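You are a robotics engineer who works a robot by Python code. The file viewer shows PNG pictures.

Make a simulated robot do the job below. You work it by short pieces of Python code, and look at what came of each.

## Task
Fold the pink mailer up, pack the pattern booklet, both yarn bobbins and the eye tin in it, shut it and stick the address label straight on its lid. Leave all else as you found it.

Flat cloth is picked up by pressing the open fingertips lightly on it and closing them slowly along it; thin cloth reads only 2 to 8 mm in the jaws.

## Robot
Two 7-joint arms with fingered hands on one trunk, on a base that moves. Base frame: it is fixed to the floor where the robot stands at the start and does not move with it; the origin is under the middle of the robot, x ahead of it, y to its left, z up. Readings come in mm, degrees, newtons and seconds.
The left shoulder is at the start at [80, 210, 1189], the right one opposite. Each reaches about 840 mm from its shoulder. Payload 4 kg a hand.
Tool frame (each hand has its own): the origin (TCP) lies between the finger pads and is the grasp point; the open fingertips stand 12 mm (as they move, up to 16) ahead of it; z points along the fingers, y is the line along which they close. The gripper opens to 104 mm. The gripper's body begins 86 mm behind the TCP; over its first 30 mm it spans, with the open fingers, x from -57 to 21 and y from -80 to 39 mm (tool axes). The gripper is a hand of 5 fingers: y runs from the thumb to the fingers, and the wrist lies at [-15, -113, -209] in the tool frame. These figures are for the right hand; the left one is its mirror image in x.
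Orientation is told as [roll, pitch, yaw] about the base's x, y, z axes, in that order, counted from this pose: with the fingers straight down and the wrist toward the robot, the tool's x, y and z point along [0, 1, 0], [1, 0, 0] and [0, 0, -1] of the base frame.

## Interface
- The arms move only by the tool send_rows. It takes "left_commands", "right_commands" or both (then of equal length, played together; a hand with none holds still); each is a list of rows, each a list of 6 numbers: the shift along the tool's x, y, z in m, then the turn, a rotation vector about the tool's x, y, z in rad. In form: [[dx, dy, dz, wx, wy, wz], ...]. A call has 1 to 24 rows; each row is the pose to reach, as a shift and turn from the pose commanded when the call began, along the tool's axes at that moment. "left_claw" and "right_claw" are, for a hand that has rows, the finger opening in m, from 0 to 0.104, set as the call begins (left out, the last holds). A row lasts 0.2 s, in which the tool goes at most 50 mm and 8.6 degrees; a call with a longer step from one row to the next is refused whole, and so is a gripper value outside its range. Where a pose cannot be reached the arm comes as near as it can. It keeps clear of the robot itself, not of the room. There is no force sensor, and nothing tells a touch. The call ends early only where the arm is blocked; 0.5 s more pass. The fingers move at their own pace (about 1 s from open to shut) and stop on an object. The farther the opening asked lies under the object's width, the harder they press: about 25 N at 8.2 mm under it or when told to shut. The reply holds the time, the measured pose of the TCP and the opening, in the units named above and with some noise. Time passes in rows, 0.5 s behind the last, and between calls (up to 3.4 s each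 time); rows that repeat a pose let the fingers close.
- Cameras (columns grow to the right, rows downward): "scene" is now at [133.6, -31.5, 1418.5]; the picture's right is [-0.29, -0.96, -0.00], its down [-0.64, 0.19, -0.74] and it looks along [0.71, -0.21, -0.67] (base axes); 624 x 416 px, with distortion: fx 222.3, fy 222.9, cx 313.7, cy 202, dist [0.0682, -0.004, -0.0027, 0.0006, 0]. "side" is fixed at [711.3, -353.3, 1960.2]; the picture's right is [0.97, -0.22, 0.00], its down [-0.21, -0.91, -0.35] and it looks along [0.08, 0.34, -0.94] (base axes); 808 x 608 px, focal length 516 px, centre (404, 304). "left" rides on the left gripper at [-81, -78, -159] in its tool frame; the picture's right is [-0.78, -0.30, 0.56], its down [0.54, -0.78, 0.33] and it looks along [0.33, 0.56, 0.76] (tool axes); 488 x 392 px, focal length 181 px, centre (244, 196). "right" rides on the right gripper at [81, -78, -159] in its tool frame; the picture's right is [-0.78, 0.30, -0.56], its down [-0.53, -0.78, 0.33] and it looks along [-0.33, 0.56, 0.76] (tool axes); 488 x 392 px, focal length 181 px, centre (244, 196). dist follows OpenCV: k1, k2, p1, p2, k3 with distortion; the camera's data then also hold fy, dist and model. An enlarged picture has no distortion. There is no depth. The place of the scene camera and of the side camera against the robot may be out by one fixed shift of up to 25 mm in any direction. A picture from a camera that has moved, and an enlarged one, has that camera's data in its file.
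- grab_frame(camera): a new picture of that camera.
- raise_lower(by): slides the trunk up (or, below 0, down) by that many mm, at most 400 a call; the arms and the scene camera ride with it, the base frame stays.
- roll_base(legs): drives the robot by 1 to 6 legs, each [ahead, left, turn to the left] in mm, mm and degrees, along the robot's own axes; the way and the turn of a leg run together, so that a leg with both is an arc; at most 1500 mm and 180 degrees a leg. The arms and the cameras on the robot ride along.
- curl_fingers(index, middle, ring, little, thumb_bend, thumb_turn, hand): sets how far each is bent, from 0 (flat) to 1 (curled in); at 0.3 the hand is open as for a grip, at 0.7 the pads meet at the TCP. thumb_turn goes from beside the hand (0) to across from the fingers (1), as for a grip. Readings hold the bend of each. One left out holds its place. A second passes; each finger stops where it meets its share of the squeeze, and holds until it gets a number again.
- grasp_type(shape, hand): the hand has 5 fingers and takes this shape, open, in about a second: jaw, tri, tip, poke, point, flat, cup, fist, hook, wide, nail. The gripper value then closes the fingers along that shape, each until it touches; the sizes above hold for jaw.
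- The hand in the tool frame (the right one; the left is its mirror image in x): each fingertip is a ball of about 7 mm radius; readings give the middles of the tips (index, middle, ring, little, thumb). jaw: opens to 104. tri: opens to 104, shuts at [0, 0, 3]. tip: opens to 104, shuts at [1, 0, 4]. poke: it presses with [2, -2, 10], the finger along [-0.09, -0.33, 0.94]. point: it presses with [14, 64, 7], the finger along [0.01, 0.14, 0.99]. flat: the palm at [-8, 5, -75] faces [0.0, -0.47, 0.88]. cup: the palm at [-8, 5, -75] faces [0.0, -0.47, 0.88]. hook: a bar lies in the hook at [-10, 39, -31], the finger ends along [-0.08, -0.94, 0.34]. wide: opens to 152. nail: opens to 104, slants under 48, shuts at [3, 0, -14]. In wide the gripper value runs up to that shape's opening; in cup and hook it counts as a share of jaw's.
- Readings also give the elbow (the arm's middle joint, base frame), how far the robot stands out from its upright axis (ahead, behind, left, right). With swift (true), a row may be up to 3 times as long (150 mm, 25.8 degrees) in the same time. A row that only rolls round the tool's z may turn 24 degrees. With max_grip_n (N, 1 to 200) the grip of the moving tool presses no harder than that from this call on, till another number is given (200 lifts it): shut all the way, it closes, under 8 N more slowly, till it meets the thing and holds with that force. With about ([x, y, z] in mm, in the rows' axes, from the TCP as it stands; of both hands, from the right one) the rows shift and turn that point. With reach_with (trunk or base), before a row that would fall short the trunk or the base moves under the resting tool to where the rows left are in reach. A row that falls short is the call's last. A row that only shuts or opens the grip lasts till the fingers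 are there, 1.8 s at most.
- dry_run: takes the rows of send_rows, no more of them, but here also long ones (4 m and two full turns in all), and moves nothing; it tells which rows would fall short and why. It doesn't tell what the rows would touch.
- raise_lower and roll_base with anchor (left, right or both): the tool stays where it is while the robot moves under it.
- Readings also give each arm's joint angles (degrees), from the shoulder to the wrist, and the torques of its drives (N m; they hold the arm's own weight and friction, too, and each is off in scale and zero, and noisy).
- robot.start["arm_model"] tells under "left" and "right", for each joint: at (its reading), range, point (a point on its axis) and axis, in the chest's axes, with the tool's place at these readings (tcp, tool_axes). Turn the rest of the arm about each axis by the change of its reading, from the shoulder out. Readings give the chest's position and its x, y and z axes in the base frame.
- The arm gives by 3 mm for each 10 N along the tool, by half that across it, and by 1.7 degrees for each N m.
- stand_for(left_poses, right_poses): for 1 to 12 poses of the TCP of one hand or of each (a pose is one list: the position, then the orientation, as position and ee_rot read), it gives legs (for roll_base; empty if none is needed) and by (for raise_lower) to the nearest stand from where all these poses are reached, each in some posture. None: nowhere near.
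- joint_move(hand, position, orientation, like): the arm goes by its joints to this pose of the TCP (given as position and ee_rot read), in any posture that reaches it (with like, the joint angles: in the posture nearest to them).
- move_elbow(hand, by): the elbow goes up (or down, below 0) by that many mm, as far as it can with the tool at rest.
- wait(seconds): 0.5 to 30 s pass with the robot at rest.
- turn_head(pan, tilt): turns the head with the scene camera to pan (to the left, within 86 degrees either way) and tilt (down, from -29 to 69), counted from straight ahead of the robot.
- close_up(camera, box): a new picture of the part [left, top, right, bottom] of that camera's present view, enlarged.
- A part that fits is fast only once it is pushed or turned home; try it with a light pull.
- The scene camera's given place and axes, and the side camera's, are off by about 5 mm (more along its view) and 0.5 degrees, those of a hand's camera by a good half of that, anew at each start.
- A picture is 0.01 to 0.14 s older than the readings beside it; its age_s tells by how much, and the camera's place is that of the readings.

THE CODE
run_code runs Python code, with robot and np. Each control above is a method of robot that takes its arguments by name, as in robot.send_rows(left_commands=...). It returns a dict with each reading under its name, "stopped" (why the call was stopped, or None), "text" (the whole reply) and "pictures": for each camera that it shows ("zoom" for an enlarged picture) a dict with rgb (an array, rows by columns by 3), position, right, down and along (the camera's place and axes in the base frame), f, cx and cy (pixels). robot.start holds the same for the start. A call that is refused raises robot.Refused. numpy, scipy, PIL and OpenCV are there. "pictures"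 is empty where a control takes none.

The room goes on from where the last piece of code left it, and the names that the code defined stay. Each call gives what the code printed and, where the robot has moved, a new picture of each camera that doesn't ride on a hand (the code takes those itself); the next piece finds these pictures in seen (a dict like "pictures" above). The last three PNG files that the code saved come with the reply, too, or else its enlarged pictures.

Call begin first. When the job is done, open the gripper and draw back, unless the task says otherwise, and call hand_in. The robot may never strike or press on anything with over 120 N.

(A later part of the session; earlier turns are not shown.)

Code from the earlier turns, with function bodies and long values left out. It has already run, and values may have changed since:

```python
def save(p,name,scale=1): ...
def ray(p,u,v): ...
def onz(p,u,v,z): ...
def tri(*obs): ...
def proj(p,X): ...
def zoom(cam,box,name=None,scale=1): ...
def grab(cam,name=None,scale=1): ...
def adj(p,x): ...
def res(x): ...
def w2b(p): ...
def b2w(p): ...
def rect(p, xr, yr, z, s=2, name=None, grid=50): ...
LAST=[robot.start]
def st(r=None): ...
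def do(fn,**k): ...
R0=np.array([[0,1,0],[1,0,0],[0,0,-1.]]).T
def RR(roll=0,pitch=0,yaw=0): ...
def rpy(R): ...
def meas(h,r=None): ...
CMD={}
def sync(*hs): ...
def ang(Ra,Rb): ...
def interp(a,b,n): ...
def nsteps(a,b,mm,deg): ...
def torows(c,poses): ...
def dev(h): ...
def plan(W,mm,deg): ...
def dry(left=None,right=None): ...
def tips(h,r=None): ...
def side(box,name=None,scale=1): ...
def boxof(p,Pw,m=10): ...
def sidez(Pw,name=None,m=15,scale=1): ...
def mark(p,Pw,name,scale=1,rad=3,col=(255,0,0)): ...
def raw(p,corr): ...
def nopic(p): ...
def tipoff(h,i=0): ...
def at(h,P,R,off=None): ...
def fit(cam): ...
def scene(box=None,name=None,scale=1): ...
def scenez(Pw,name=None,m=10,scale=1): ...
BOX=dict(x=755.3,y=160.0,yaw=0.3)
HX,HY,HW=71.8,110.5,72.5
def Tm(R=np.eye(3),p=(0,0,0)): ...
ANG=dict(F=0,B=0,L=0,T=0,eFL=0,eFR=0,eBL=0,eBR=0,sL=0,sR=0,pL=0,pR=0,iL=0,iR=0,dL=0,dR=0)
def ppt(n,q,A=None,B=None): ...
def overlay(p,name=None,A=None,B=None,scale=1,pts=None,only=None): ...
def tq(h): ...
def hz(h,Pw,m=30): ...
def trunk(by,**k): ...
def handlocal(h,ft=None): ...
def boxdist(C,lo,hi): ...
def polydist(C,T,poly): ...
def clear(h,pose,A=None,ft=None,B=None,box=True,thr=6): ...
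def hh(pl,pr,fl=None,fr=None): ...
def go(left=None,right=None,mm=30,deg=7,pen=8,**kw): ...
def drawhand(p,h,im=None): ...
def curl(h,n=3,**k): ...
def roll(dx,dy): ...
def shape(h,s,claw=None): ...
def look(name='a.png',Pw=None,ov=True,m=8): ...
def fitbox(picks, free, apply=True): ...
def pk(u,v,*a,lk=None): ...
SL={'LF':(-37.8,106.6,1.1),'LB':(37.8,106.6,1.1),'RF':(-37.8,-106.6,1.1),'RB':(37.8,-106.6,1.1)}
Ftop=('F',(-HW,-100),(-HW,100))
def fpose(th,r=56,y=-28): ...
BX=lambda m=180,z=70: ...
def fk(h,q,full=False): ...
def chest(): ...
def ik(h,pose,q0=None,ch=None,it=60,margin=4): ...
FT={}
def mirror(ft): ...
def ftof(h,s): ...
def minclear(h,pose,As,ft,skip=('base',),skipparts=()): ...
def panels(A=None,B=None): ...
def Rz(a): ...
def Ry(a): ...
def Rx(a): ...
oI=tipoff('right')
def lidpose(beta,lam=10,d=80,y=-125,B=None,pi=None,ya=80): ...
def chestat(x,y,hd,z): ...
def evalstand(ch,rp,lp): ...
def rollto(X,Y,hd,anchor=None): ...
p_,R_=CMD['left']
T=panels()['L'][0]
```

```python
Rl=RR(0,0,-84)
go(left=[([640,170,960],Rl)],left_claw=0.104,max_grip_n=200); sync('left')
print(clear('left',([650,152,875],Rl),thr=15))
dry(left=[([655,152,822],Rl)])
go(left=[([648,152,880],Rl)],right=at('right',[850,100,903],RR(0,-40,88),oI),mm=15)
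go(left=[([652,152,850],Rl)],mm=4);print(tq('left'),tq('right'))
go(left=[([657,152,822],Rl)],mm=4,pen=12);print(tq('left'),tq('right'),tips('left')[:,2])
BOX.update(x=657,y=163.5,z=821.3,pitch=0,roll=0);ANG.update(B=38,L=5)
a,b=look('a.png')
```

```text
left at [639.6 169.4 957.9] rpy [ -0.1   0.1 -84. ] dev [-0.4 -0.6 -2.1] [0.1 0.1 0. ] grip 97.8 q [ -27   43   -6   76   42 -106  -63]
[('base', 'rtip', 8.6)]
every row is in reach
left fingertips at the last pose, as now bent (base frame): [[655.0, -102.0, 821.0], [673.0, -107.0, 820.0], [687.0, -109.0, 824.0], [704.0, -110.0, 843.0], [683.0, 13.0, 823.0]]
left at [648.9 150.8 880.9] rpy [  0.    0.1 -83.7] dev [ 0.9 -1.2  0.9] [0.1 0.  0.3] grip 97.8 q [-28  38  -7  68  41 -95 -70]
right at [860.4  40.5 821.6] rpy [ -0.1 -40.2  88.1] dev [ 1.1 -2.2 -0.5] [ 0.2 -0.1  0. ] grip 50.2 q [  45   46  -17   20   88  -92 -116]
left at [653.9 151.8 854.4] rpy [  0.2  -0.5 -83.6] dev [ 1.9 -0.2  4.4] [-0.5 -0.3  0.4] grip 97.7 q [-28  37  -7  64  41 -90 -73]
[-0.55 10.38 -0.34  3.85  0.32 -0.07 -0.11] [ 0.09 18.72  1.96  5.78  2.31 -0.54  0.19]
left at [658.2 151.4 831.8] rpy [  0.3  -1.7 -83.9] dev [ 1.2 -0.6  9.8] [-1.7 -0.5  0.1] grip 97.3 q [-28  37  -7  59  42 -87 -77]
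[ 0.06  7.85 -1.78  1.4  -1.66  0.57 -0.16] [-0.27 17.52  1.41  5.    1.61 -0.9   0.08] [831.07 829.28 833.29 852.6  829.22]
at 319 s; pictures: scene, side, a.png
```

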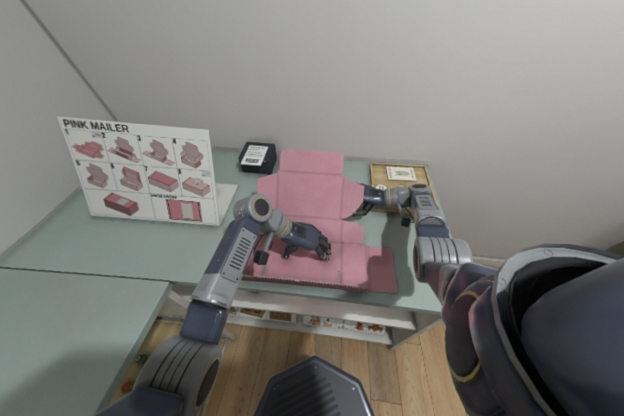

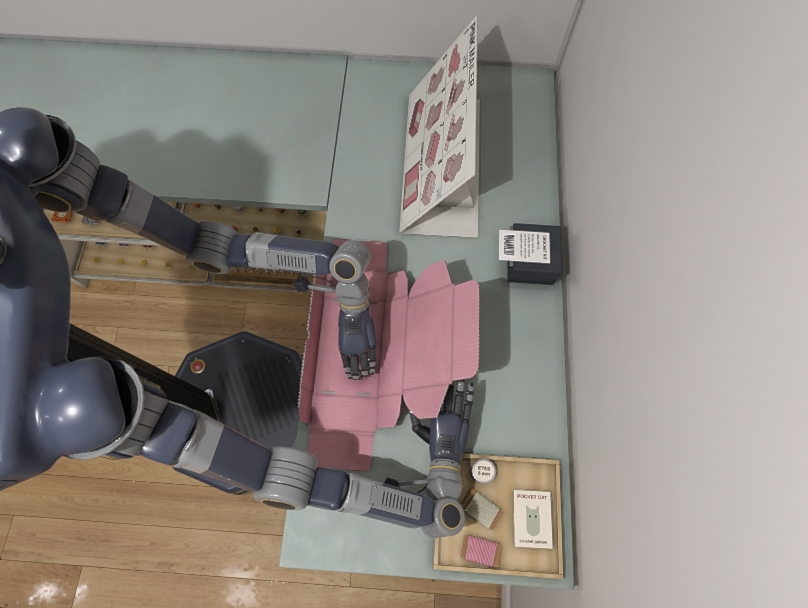

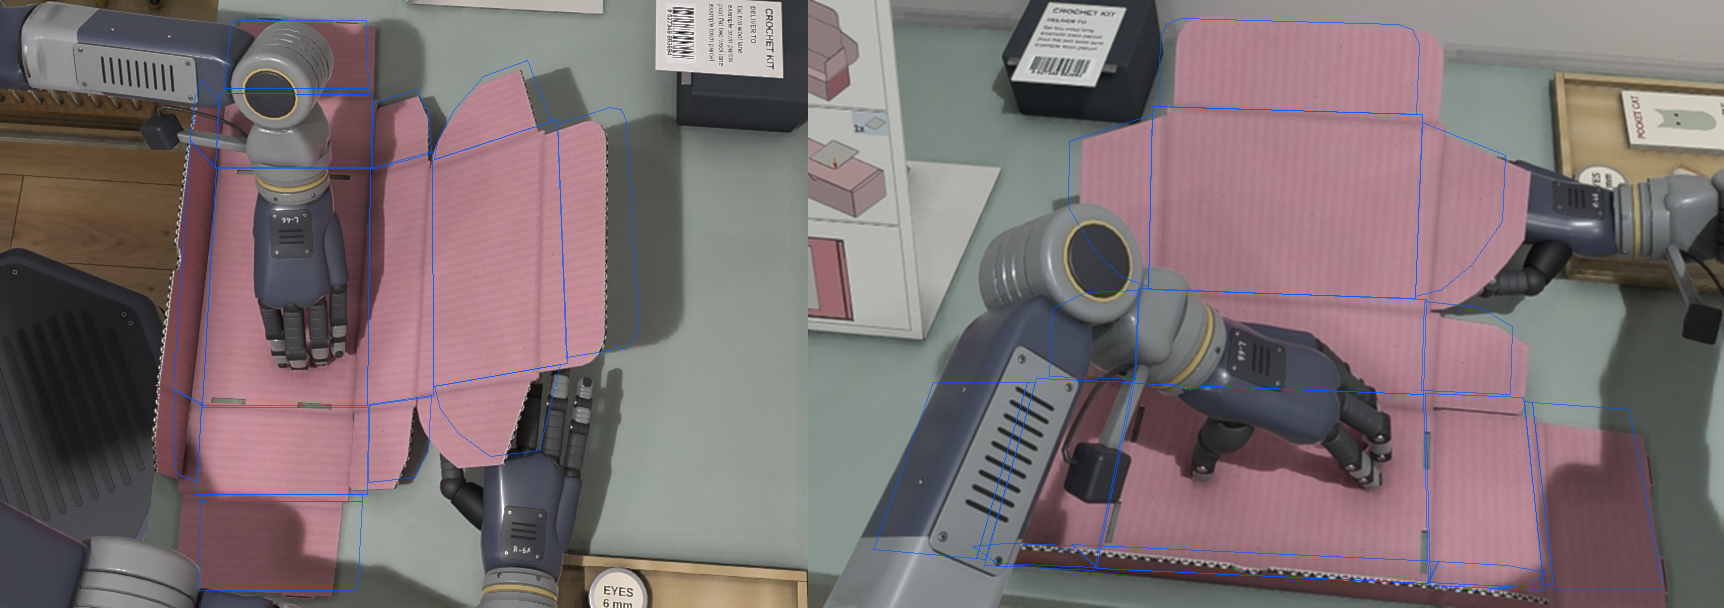

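```python
fitbox([pk(228,401,'base',SL['RF']),pk(315,405.5,'base',SL['RB']),pk(335,177.5,'base',SL['LB']),pk(1424,551,'base',SL['RF']),pk(1428,450,'base',SL['RB']),pk(1114,521,'base',SL['LF']),
 pk(1350,580,*Ftop),pk(168,335,*Ftop),pk(505,463,'dR',(111,-63.5)),pk(1529,170,'dR',(111,-63.5)),pk(521,70,'dL',(111,63.5)),pk(1082,141,'dL',(111,63.5)),pk(1300,24,'T',(67,-50),(67,50)),pk(606,250,'T',(67,-50),(67,50)),pk(1526,343,'eBR',(54,-67)),pk(395,487,'eBR',(54,-67)),pk(1300,298,'L',(0,-50),(0,50))],['x','y','yaw','F','B','L','dR'])
print(clear('right',meas('right')))
T=panels()['L'][0];print((tips('right')-T[:3,3])@T[:3,:3]); print(LAST[0]['right_fingertips'])
pr=grab('right','b.png',2)
```

```text
{'x': 651.2, 'y': 160.2, 'yaw': 1.2, 'F': 78.3, 'B': 39.6, 'L': 9.3, 'dR': 4.9} res mm [ 0.5  0.6 -0.2  0.6 -1.8 -0.1 -0.6 -1.  -1.6 -1.1 -0.5 -0.5 -2.8  3.2 -0.3  1.  -0.3  0.5 -0.2 -0.4  0.4 -0.8 -1.5 -0.4  0.   0.8  1.   0.9  2.7]
[('dR', 'ttip', 0.1)]
[[  74.33  -63.29  -28.32]
 [  88.62  -53.7   -46.87]
 [ 103.08  -65.15  -63.31]
 [ 113.01  -89.7   -80.99]
 [  34.79 -117.63   -7.43]]
[[12.2, 96.6, -25.2], [-10.6, 104.0, -17.1], [-33.1, 96.3, -23.8], [-54.3, 75.8, -35.8], [50.8, 43.0, -49.5]]
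at 321 s; pictures: b.png
```

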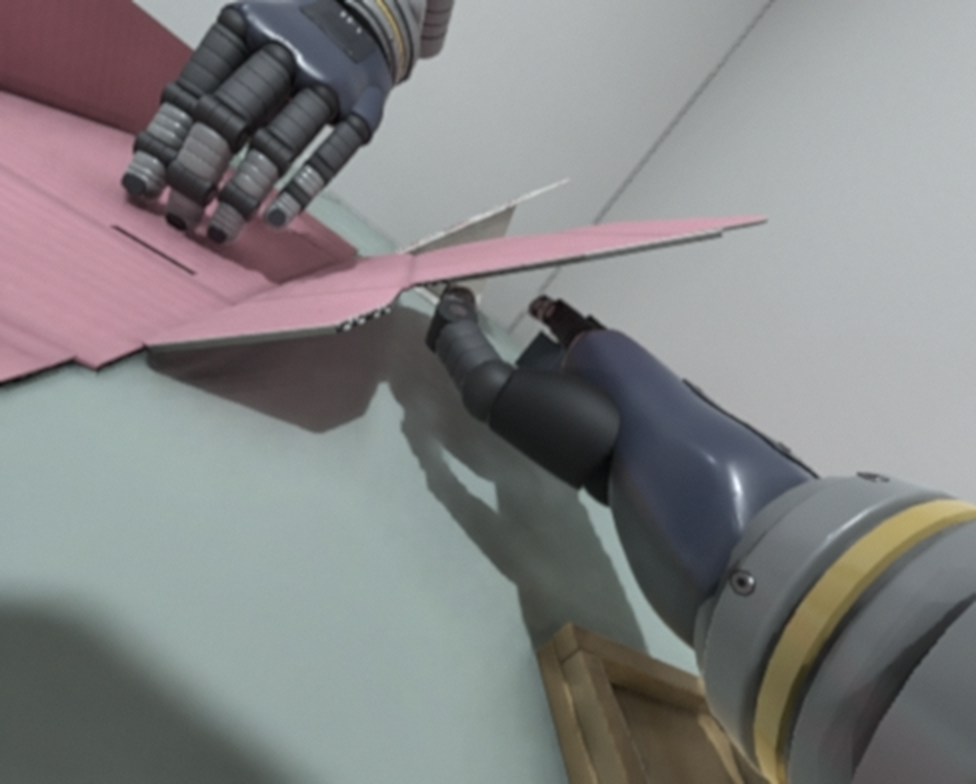

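```python
oT=tipoff('right',4)
def lidpose(beta,lam=9,d=38,y=-114):
    A_=dict(ANG,B=beta,L=lam);P_=ppt('L',(d,y,-8.6),A_)
    return at('right',P_,RR(0,np.interp(beta,[40,90,125],[-40,-38,-20]),np.interp(beta,[40,90,125],[88,88,80])),oT)
for b_ in(45,60,75,90,100,112,125):
    A_=dict(ANG,B=b_,L=9);print(b_,clear('right',lidpose(b_),A_,thr=6),minclear('left',CMD['left'],[panels(A_)],None),ik('right',lidpose(b_))[:3],hh(CMD['left'],lidpose(b_)))
ft=ftof('left','jaw');oJ=np.array([0,0,3.])
for b_,x_,y_ in((98,-20,-10),(98,-30,-10),(126,-30,182),(126,-20,182),(126,-10,190),(126,-30,170)):
    As=[panels(dict(ANG,B=b_,L=l_)) for l_ in(0,10)];out=[]
    for ro in(-30,-20,-10,0,10):
        for ya in(-100,-90,-80,-70,-60):
            R_=Rz(ya)@Rx(ro)@R0;ps=at('left',ppt('base',(x_,y_,8.2)),R_,oJ)
            out.append((minclear('left',ps,As,ft,('base','sL','pL','iL'),[a+b for a in 'imrt' for b in('tip','3')]),ro,ya))
    out.sort(key=lambda o:-o[0][0]);print(b_,x_,y_,out[:4])
```

```text
45 [('L', 'ttip', 5.8), ('dR', 'ttip', 1.0)] (-8.5, 'base', 'ttip') (array([  45.07,   43.91,  -14.07,   25.48,   85.06,  -92.81, -112.38]), np.float64(0.11328205880922541), np.float64(0.021946138254192275)) ('l2', 'ttip', 109.2)
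60 [('L', 'ttip', 5.8), ('dR', 'ttip', 1.0)] (-8.5, 'base', 'ttip') (array([  48.55,   36.62,  -15.53,   41.53,   84.18,  -94.35, -104.09]), np.float64(0.05841625164293393), np.float64(0.01396061606844481)) ('l1', 'ttip', 98.0)
75 [('L', 'ttip', 5.8), ('dR', 'ttip', 1.0)] (-8.5, 'base', 'ttip') (array([ 51.77,  30.49, -16.59,  53.55,  83.01, -96.07, -98.66]), np.float64(0.04278338617076413), np.float64(0.010482090553155419)) ('l1', 'ttip', 87.3)
90 [('L', 'ttip', 5.8), ('dR', 'ttip', 1.0)] (-12.2, 'L', 'wrist') (array([ 54.87,  24.74, -17.36,  62.92,  81.51, -97.96, -95.49]), np.float64(0.035110484367570804), np.float64(0.008848604508545308)) ('palm', 'itip', 65.3)
100 [('L', 'ttip', 5.8), ('dR', 'ttip', 1.0)] (-44.0, 'L', 'wrist') (array([ 58.66,  19.68, -19.09,  73.17,  76.23, -98.  , -90.86]), np.float64(0.11943884323581941), np.float64(0.011469556646454547)) ('palm', 'itip', 50.6)
112 [('L', 'ttip', 5.8), ('dR', 'ttip', 1.0)] (-26.6, 'L', 'cuff') (array([ 61.86,  13.99, -19.81,  83.29,  68.99, -98.93, -87.03]), np.float64(0.0374358509140405), np.float64(0.007025748127542609)) ('palm', 'itip', 35.4)
125 [('L', 'ttip', 5.8), ('dR', 'ttip', 1.0)] (-14.7, 'T', 'cam') (array([ 65.01,   8.16, -20.98,  92.08,  60.85, -99.84, -84.62]), np.float64(0.07777731104880306), np.float64(0.009965833561051442)) ('l1', 'itip', 22.6)
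98 -20 -10 [((11.5, 'base', 'm2'), 0, -60), ((11.2, 'base', 'i2'), 10, -80), ((11.2, 'base', 'i2'), 10, -70), ((11.2, 'base', 'i2'), 10, -60)]
98 -30 -10 [((11.5, 'base', 'm2'), 0, -70), ((11.2, 'base', 'i2'), 10, -80), ((11.2, 'base', 'i2'), 10, -70), ((9.4, 'T', 'wrist'), 10, -90)]
126 -30 182 [((-6.3, 'eBL', 'l1'), -30, -60), ((-7.9, 'eBL', 'l1'), -30, -90), ((-7.9, 'dL', 'palm'), 10, -60), ((-8.5, 'eBL', 'l1'), -30, -70)]
126 -20 182 [((-6.8, 'eBL', 'l1'), -30, -90), ((-7.0, 'eBL', 'l2'), -20, -70), ((-7.7, 'eBL', 'l2'), -30, -60), ((-8.3, 'eBL', 'r1'), -20, -80)]
126 -10 190 [((-6.9, 'dL', 'palm'), 10, -60), ((-7.1, 'eBL', 'l2'), -30, -70), ((-7.3, 'eBL', 'l2'), -20, -70), ((-7.3, 'dL', 'palm'), 0, -100)]
126 -30 170 [((-8.0, 'eBL', 'l1'), -30, -60), ((-8.5, 'eBL', 'l1'), -30, -70), ((-9.6, 'eBL', 'r1'), -30, -80), ((-10.1, 'eBL', 'l1'), -20, -60)]
at 321 s; pictures: none, as the robot has not moved
```

```python
for b_ in(48,58,68,78):
    go(right=lidpose(b_),mm=5,deg=2,quiet=True);print(b_,tips('right')[4],lidpose(b_)[0]+lidpose(b_)[1]@oT,tq('right'),tq('left'))
ANG.update(B=76,L=9)
a,b=look('a.png')
go(right=[lidpose(b_,5) for b_ in(70,60,50,42)],mm=6,quiet=True)
ANG.update(B=46,L=0)
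a,b=look('b.png')
```

```text
48 [779.31  24.05 892.44] [801.71  49.28 902.36] [-0.18 17.42  1.85  4.87  2.06 -0.78  0.22] [-0.39  6.65 -1.73  1.12 -1.45  0.55 -0.08]
58 [760.67  19.11 904.69] [786.48  48.96 914.4 ] [-0.28 16.06  1.78  4.9   1.88 -0.44 -0.04] [-0.15  7.03 -1.58  1.27 -1.6   0.24 -0.15]
68 [744.25  18.07 912.49] [769.38  48.61 923.61] [-0.13 14.64  1.56  5.21  2.02 -0.47  0.  ] [ 0.01  6.95 -1.67  0.84 -1.43  0.42 -0.13]
78 [726.46  18.66 920.36] [750.95  48.23 929.71] [-0.08 13.35  1.55  5.07  1.74 -0.4  -0.08] [-0.03  7.72 -1.67  0.89 -1.56  0.31 -0.06]
at 333 s; pictures: scene, side, a.png, b.png
```

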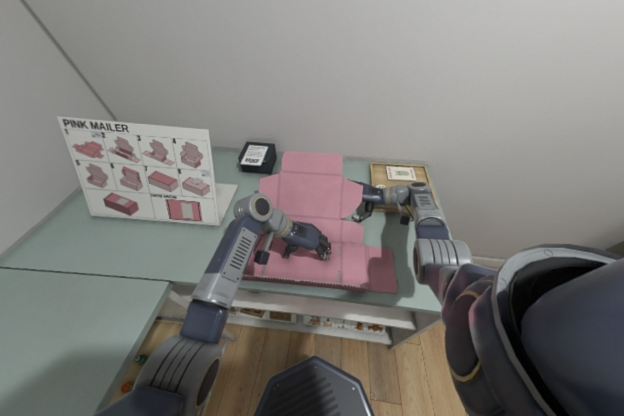

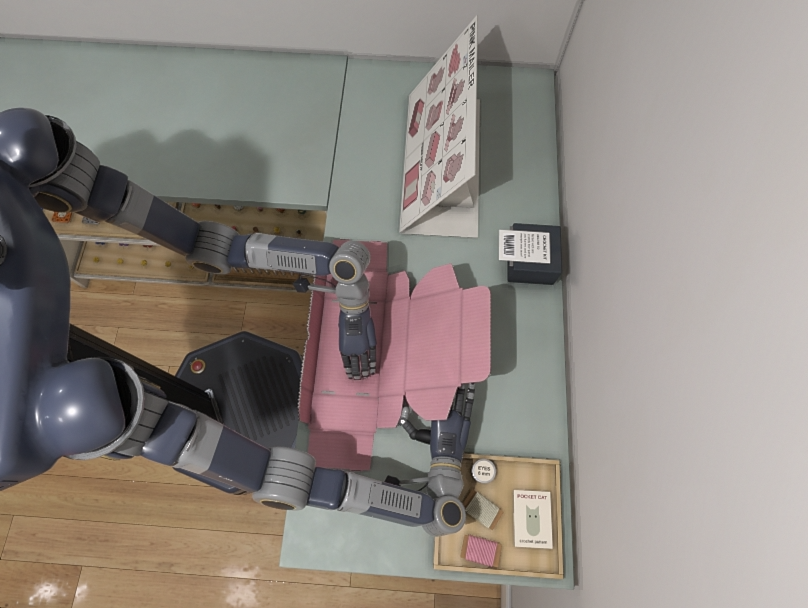

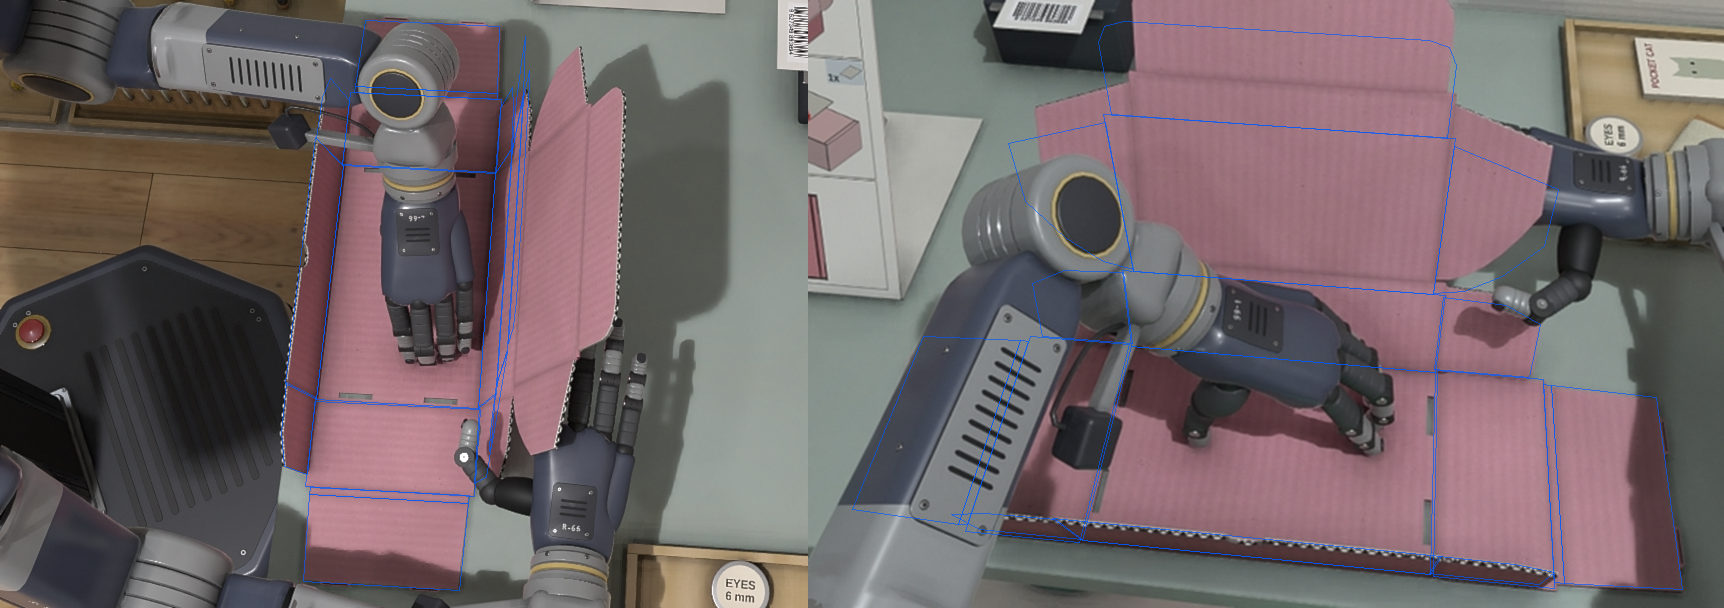

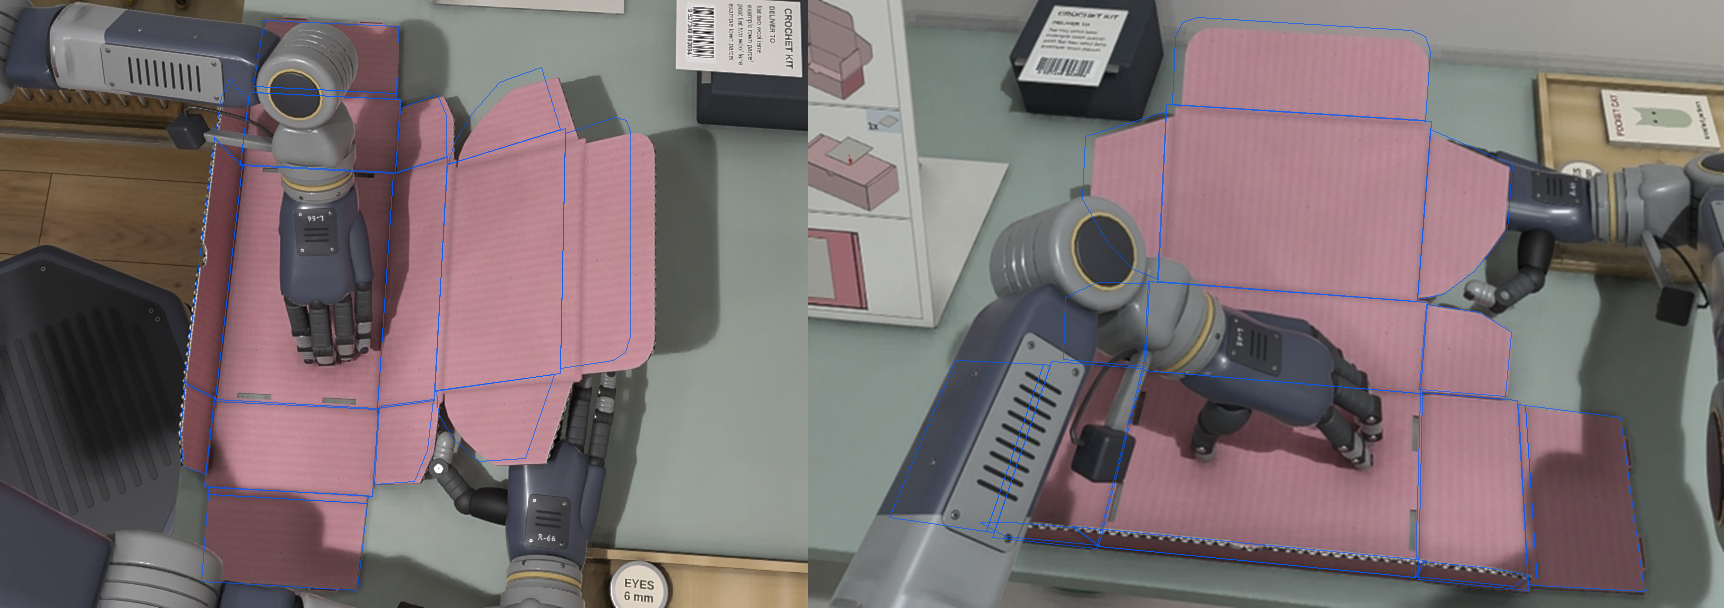

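```python
print(LAST[0]['right_fingertips'],LAST[0]['right_bend'])
go(right=at('right',[845,40,900],RR(0,-38,88),oI),mm=8,quiet=True)
curl('right',thumb_bend=0.25,thumb_turn=0.0); FT['flatA']=LAST[0]['right_fingertips']
ANG.update(B=35,L=0,dR=0)
a,b=look('b.png')
```

```text
[[10.9, 96.2, -24.0], [-10.6, 104.0, -17.1], [-33.1, 96.3, -23.8], [-54.3, 75.8, -35.8], [74.2, 11.9, -60.4]] [0.0, 0.02, 0.0, 0.0, 0.55, 0.06]
right [[10.9, 96.2, -24.0], [-10.6, 104.0, -17.1], [-33.1, 96.3, -23.8], [-54.3, 75.8, -35.8], [108.2, -33.3, -81.5]] [0.0, 0.02, 0.0, 0.0, 0.34, 0.02]
at 341 s; pictures: scene, side, b.png
```

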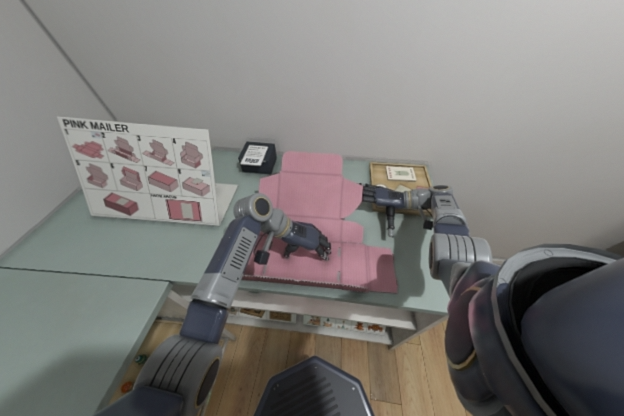

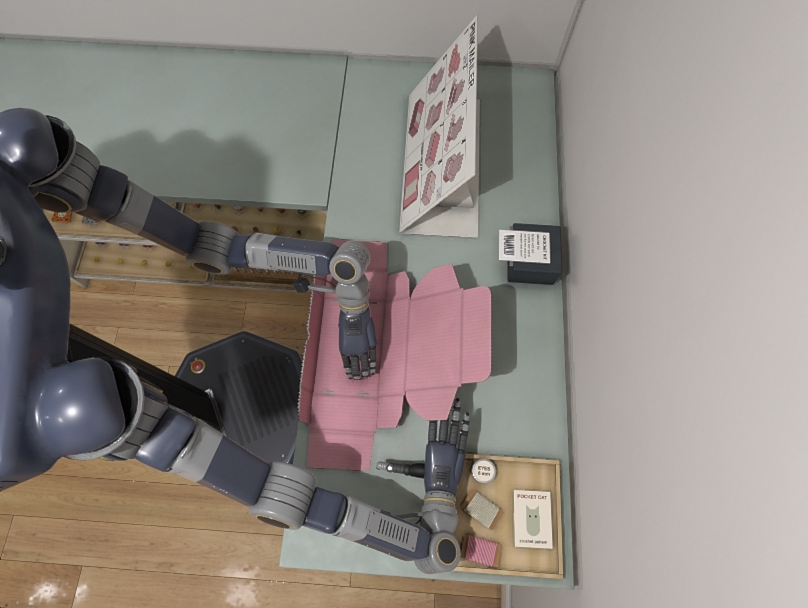

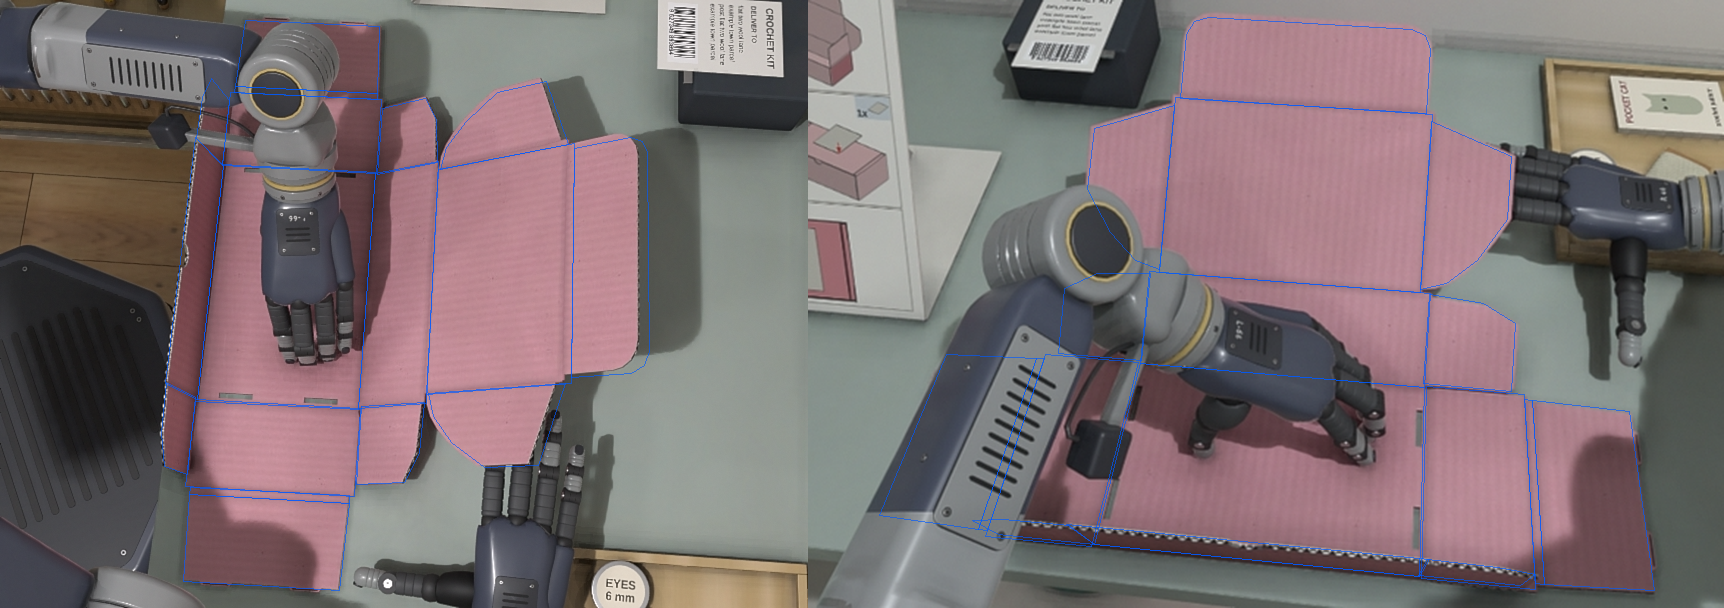

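```python
oI=tipoff('right')
def lidpose(beta,lam=10,d=62,y=-92):
    A_=dict(ANG,B=beta,L=lam);P_=ppt('L',(d,y,-8.2),A_)
    return at('right',P_,RR(0,np.interp(beta,[40,90,125],[-42,-42,-25]),np.interp(beta,[40,90,125],[92,96,88])),oI)
for b_ in(38,45,60,75,90,100,112,125):
    A_=dict(ANG,B=b_,L=10);print(b_,clear('right',lidpose(b_),A_,thr=6),ik('right',lidpose(b_))[:3])
go(right=lidpose(34,0),mm=8,deg=2)
for b_ in(45,58,68,78):
    go(right=lidpose(b_),mm=5,deg=2,quiet=True);print(b_,tips('right')[0],lidpose(b_)[0]+lidpose(b_)[1]@oI,tq('right'),tq('left'))
ANG.update(B=76,L=10)
a,b=look('a.png')
```

```text
38 [('L', 'itip', 0.1), ('dR', 'i2', 0.1)] (array([  46.76,   49.41,  -14.56,   12.54,   84.6 ,  -99.2 , -121.37]), np.float64(0.22152723073053093), np.float64(0.03722633496941802))
45 [('L', 'itip', 0.1), ('dR', 'i2', 0.2)] (array([  48.94,   44.18,  -15.04,   24.33,   84.61, -100.67, -115.13]), np.float64(0.11734084479660636), np.float64(0.02201774759866987))
60 [('L', 'itip', 0.1), ('dR', 'i2', 0.5)] (array([  52.73,   36.78,  -16.46,   40.71,   84.96, -103.65, -106.8 ]), np.float64(0.060073396786706104), np.float64(0.013485901665746224))
75 [('L', 'itip', 0.1), ('dR', 'i2', 0.7)] (array([  56.22,   30.57,  -17.5 ,   52.63,   84.84, -106.67, -101.63]), np.float64(0.04807645543647357), np.float64(0.009702987403841843))
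90 [('L', 'itip', 0.1), ('dR', 'i2', 0.8)] (array([  59.76,   24.77,  -18.55,   61.56,   84.19, -109.72,  -99.06]), np.float64(0.04176258061289628), np.float64(0.008030294610711069))
100 [('L', 'itip', 0.1), ('dR', 'i2', 0.4)] (array([  64.98,   18.76,  -20.21,   73.48,   79.87, -110.56,  -94.71]), np.float64(0.16689284935715878), np.float64(0.02054769262982683))
112 [('L', 'itip', 0.1), ('dR', 'i2', 0.6)] (array([  76.27,   12.66,  -28.52,   85.1 ,   75.16, -111.  ,  -91.53]), np.float64(1.0015401248887614), np.float64(0.22630519626055987))
125 [('L', 'itip', 0.1), ('dR', 'i2', 1.5)] (array([ 102.84,    7.24,  -52.53,   95.27,   69.41, -111.  ,  -90.16]), np.float64(2.112960665499171), np.float64(0.5058846516960522))
Traceback (most recent call last):
  File "code59", line 8, in <module>
    go(right=lidpose(34,0),mm=8,deg=2)
    ~~^^^^^^^^^^^^^^^^^^^^^^^^^^^^^^^^
  File "code25", line 52, in go
    if bad and not (k<2 and len(out[h])>2): raise RuntimeError(f'precheck {h} row {k} {ps[0]} {bad}')
                                            ^^^^^^^^^^^^^^^^^^^^^^^^^^^^^^^^^^^^^^^^^^^^^^^^^^^^^^^^^
RuntimeError: precheck right row 4 [853.75  17.07 807.51] [('tray', 'cuff', -9.0)]
at 341 s; pictures: none, as the robot has not moved
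```

```python
def lidpose(beta,lam=10,d=62,y=-92):
    A_=dict(ANG,B=beta,L=lam);P_=ppt('L',(d,y,-8.2),A_)
    return at('right',P_,RR(0,np.interp(beta+lam,[35,65,100,135],[-33,-42,-42,-25]),np.interp(beta,[40,90,125],[92,95,84])),oI)
print(clear('right',lidpose(34,0),dict(ANG,B=38,L=0),thr=20))
go(right=lidpose(34,0),mm=8,deg=2)
for b_ in(45,58,68,78):
    go(right=lidpose(b_),mm=5,deg=2,quiet=True);print(b_,tips('right')[0],lidpose(b_)[0]+lidpose(b_)[1]@oI,tq('right'),tq('left'))
ANG.update(B=76,L=10)
a,b=look('a.png')
```

```text
[('L', 'i2', 8.1), ('dR', 'i1', 3.7)]
right at [853.9   5.4 816.1] rpy [  0.2 -33.2  91.8] dev [-0.2  0.5 -1.1] [ 0.2  0.2 -0.1] grip 156.1 q [  48   50  -21   19   83  -95 -116]
45 [818.54  72.11 917.39] [818.38  71.62 918.65] [ 0.4  16.48  2.04  5.35  1.77 -0.49  0.07] [ 0.01  6.85 -1.23  0.73 -1.54  0.25 -0.12]
58 [794.81  70.78 935.45] [794.09  71.12 937.2 ] [-0.32 14.95  1.92  5.59  2.   -0.44  0.05] [-0.2   6.7  -1.62  0.96 -1.52  0.21 -0.15]
68 [774.21  70.19 946.7 ] [772.91  70.69 947.46] [-0.42 13.84  1.93  5.76  2.18 -0.45  0.13] [-0.21  6.53 -1.41  0.88 -1.6   0.19 -0.13]
78 [751.13  68.33 953.89] [750.28  70.22 953.89] [ 0.22 12.51  1.72  5.84  2.18 -0.49  0.05] [ 0.3   6.74 -1.33  1.21 -1.61  0.35 -0.12]
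at 351 s; pictures: scene, side, a.png
```

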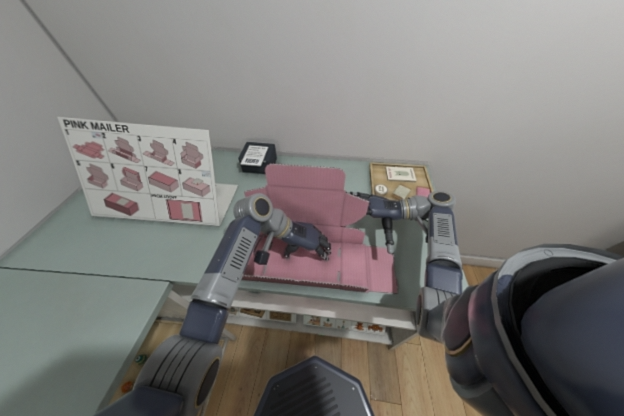

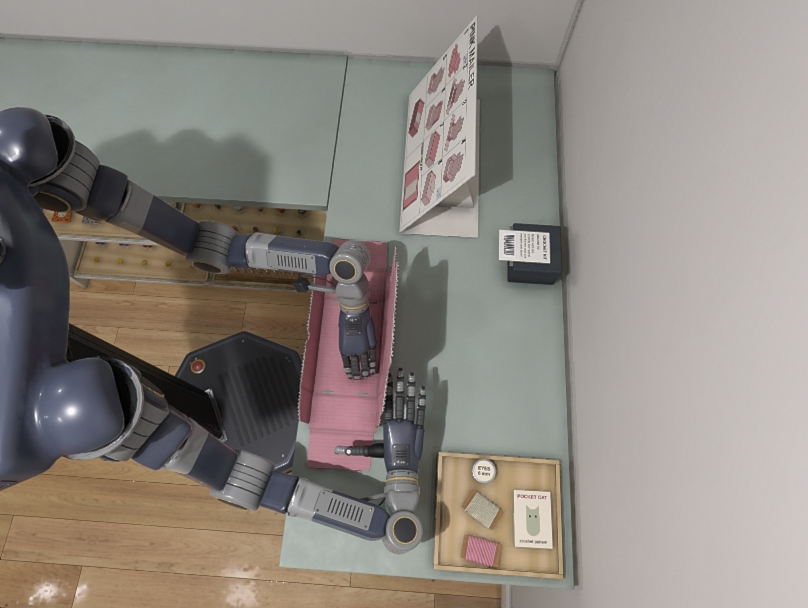

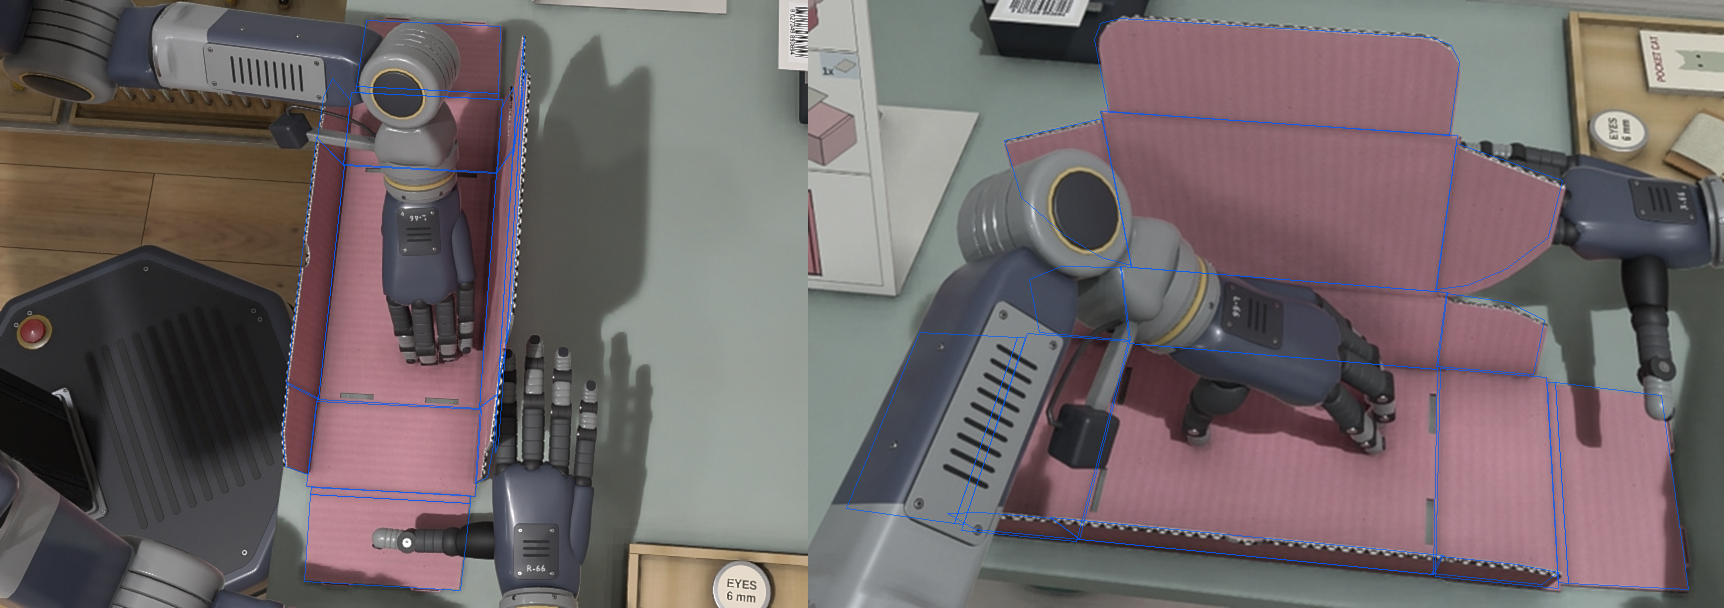

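```python
go(right=[lidpose(b_,l_) for b_,l_ in((68,7),(58,3),(45,0))],mm=6,quiet=True)
ANG.update(B=50,L=0)
ft=[[-5.6,38,4.2],[11.2,37,3.7],[26.9,39,0.3],[43.3,39,-13],[0,-38,2.5]]
As=[panels(dict(ANG,B=126,L=l_)) for l_ in(0,12)]
for x_ in(-35,-42,-48):
  for pi in(0,-8,8):
    for ya in(0,-20):
        ps=at('left',ppt('base',(x_,-75,8.2)),RR(0,pi,ya),[3,37.5,4])
        print(x_,pi,ya,minclear('left',ps,As,ft,('base',),[a+b for a in 'imrt' for b in('tip','3','2')]),clear('left',ps,ft=ft,box=False),hh(ps,lidpose(126),ft),np.round(ik('left',ps)[0]),round(ik('left',ps)[1]))
a,b=look('a.png')
```

```text
-35 0 0 (-1.2, 'T', 'cuff') [('table', 'itip', 2.8)] ('palm', 'itip', 23.6) [-55.  15. -13.  91. -20. -77.  40.] 0
-35 0 -20 (-11.9, 'T', 'cuff') [('table', 'itip', 2.8)] ('palm', 'itip', 27.3) [-47.  12. -12.  94.  -4. -69.  11.] 0
-35 -8 0 (15.0, 'F', 'palm') [('table', 'itip', 2.9)] ('palm', 'itip', 36.3) [-55.   9. -16.  92. -28. -68.  46.] 0
-35 -8 -20 (13.1, 'L', 'palm') [('table', 'itip', 2.9)] ('palm', 'itip', 40.0) [-46.   5. -13.  97.  -8. -58.  12.] 0
-35 8 0 (-29.9, 'T', 'cuff') [('table', 'itip', 2.7)] ('palm', 'itip', 11.1) [-54.  21. -12.  87. -13. -84.  36.] 0
-35 8 -20 (-34.5, 'T', 'cuff') [('table', 'itip', 2.7)] ('palm', 'itip', 14.6) [-47.  19. -12.  90.  -1. -80.  11.] 0
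-42 0 0 (4.5, 'T', 'cuff') [('table', 'itip', 2.8)] ('palm', 'itip', 30.4) [-55.  14. -14.  92. -20. -77.  41.] 0
-42 0 -20 (-6.0, 'T', 'cuff') [('table', 'itip', 2.8)] ('palm', 'itip', 33.9) [-47.  10. -13.  96.  -5. -70.  12.] 0
-42 -8 0 (10.2, 'F', 'l1') [('table', 'itip', 2.9)] ('palm', 'itip', 43.1) [-54.   8. -17.  93. -29. -69.  46.] 0
-42 -8 -20 (12.2, 'F', 'palm') [('table', 'itip', 2.9)] ('m1', 'itip', 45.7) [-46.   4. -13.  98.  -8. -58.  13.] 0
-42 8 0 (-22.9, 'T', 'cuff') [('table', 'itip', 2.7)] ('palm', 'itip', 17.8) [-54.  20. -13.  89. -13. -85.  37.] 0
-42 8 -20 (-33.5, 'T', 'cuff') [('table', 'itip', 2.7)] ('palm', 'itip', 21.2) [-47.  17. -13.  91.  -2. -80.  11.] 0
-48 0 0 (8.5, 'T', 'cuff') [('table', 'itip', 2.8)] ('palm', 'itip', 36.2) [-55.  13. -15.  93. -21. -77.  41.] 0
-48 0 -20 (-0.6, 'T', 'cuff') [('table', 'itip', 2.8)] ('palm', 'itip', 38.9) [-47.  10. -13.  97.  -5. -70.  12.] 0
-48 -8 0 (5.2, 'F', 'l1') [('table', 'itip', 2.9)] ('palm', 'itip', 48.9) [-54.   8. -18.  94. -29. -69.  47.] 0
-48 -8 -20 (7.4, 'F', 'i1') [('table', 'itip', 2.9)] ('m1', 'itip', 50.3) [-46.   3. -14.  99.  -9. -58.  13.] 0
-48 8 0 (-16.9, 'T', 'cuff') [('table', 'itip', 2.7)] ('palm', 'itip', 23.6) [-54.  19. -13.  90. -13. -85.  37.] 0
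-48 8 -20 (-27.5, 'T', 'cuff') [('table', 'itip', 2.7)] ('palm', 'itip', 26.4) [-47.  17. -13.  92.  -2. -80.  12.] 0
at 357 s; pictures: scene, side, a.png
```

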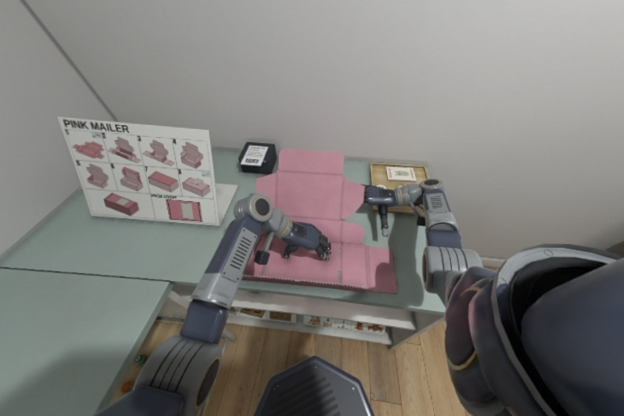

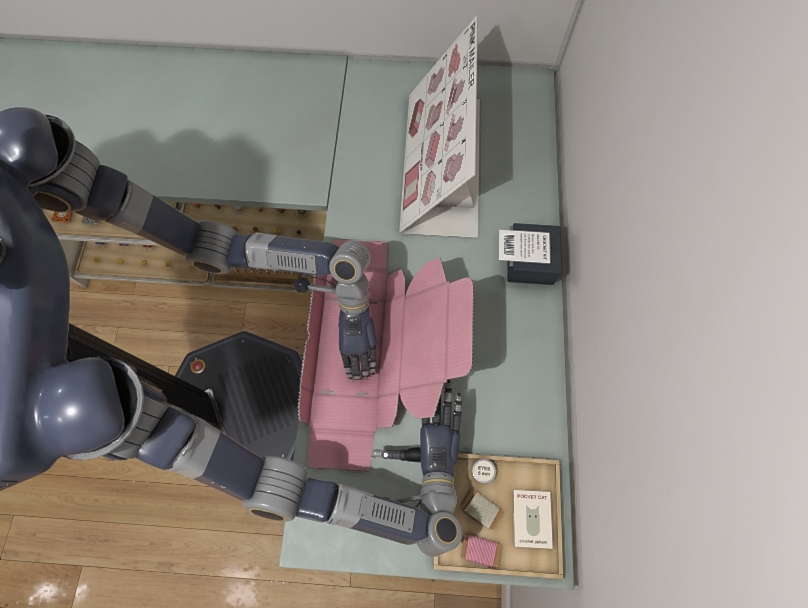

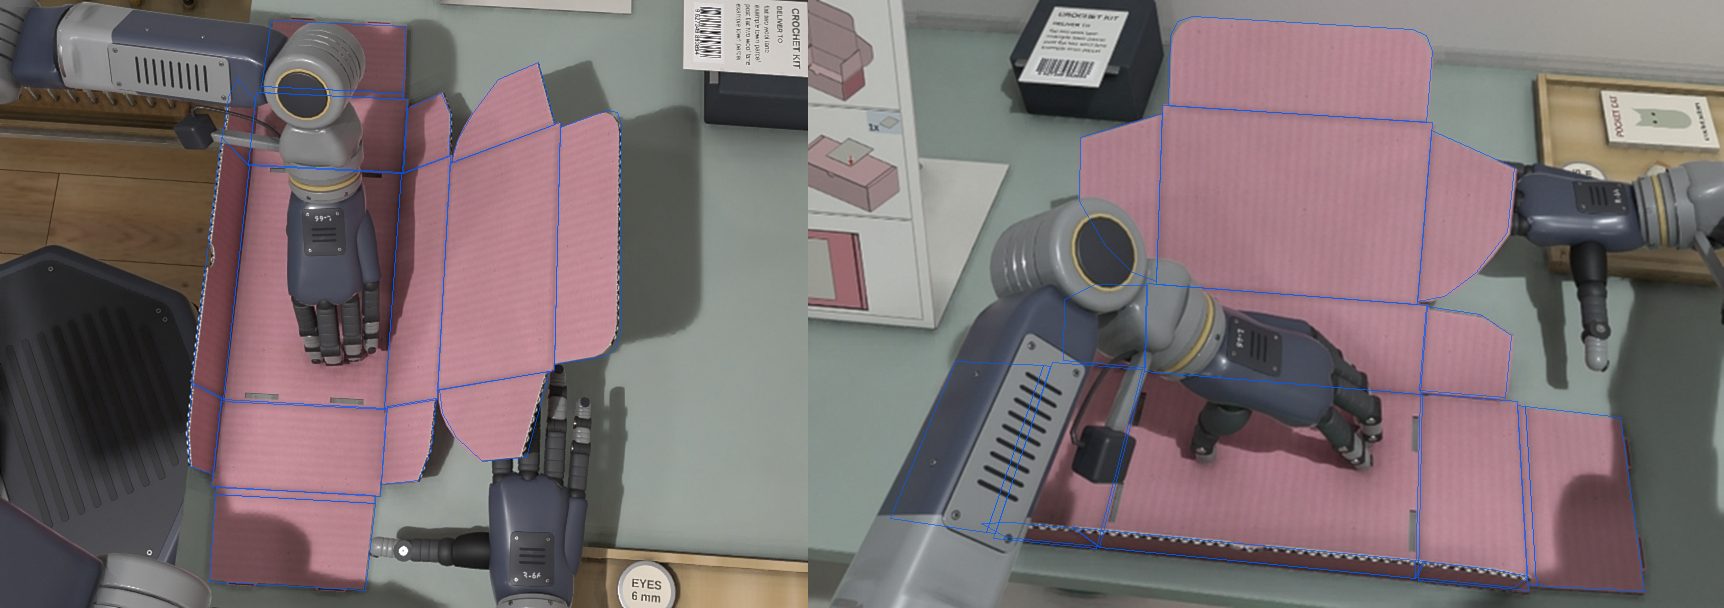

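```python
go(left=[([657,152,860],Rl),([630,160,940],Rl)],mm=15,quiet=True)
oF=np.array([3,37.5,4]);Rl=RR(0,-8,0);Ph=ppt('base',(-35,-75,8.2))
go(left=[at('left',Ph+[0,0,115],Rl,oF)],left_claw=0.062);sync('left');print(LAST[0]['left_fingertips'])
oF=np.mean(LAST[0]['left_fingertips'][:2],0)
go(left=[at('left',Ph+[0,0,115],Rl,oF),at('left',Ph+[0,0,10],Rl,oF)],mm=15);print(tq('left'))
go(left=[at('left',Ph+[0,0,-8],Rl,oF)],mm=4,pen=12);print(tq('left'),tips('left'))
go(right=[lidpose(b_,l_) for b_,l_ in((58,3),(68,7),(78,10))],mm=6,quiet=True)
for b_ in(90,100,110):
    go(right=lidpose(b_),mm=5,deg=2,quiet=True);print(b_,tips('right')[0],lidpose(b_)[0]+lidpose(b_)[1]@oI,tq('right'),tq('left'))
ANG.update(B=108,L=10)
a,b=look('a.png')
```

```text
left at [581.7  81.8 945.5] rpy [ 0.2 -8.   0.3] dev [1.7 0.3 2.3] [0.2 0.  0.3] grip 61.3 q [-56  20 -16 105 -25 -90  37]
[[-6.4, 36.9, 3.6], [10.1, 37.7, 4.4], [27.1, 38.4, 0.1], [41.5, 40.0, -12.7], [0.5, -37.2, 2.8]]
left at [577.9  82.9 837.3] rpy [-0.2 -8.  -0.2] dev [-2.3  0.2 -1. ] [-0.2  0.  -0.2] grip 61.3 q [-54   9 -17  95 -28 -70  45]
[ 0.03  7.81 -0.4   6.41 -0.74  0.61 -0.08]
left at [580.8  81.5 827.3] rpy [-0.4 -9.4 -0.1] dev [ 0.5 -1.2  7. ] [-0.4 -1.4 -0.2] grip 60.4 q [-54   8 -17  93 -30 -67  47]
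[-0.2   2.44 -1.24  1.05  0.72 -0.52 -0.15] [[617.82  75.07 829.93]
 [617.74  93.37 830.6 ]
 [618.74 108.49 833.29]
 [618.27 122.98 846.08]
 [544.52  82.   818.46]]
90 [724.43  69.89 957.02] [722.16  69.64 956.28] [-0.28 12.5   1.07  4.77  1.89 -0.4   0.07] [ 0.13  3.47 -0.59  0.31  0.59 -0.21 -0.05]
100 [697.71  69.14 953.6 ] [698.77  69.16 953.76] [-0.45 10.3   0.79  4.73  1.95 -0.35 -0.04] [-0.08  3.3  -0.51  0.26  0.71 -0.39 -0.06]
110 [675.72  69.2  948.55] [676.17  68.7  947.22] [-0.07  7.72  0.58  4.78  1.81 -0.3   0.01] [ 0.62  3.81 -0.72  1.    0.58 -0.31 -0.11]
at 377 s; pictures: scene, side, a.png
```

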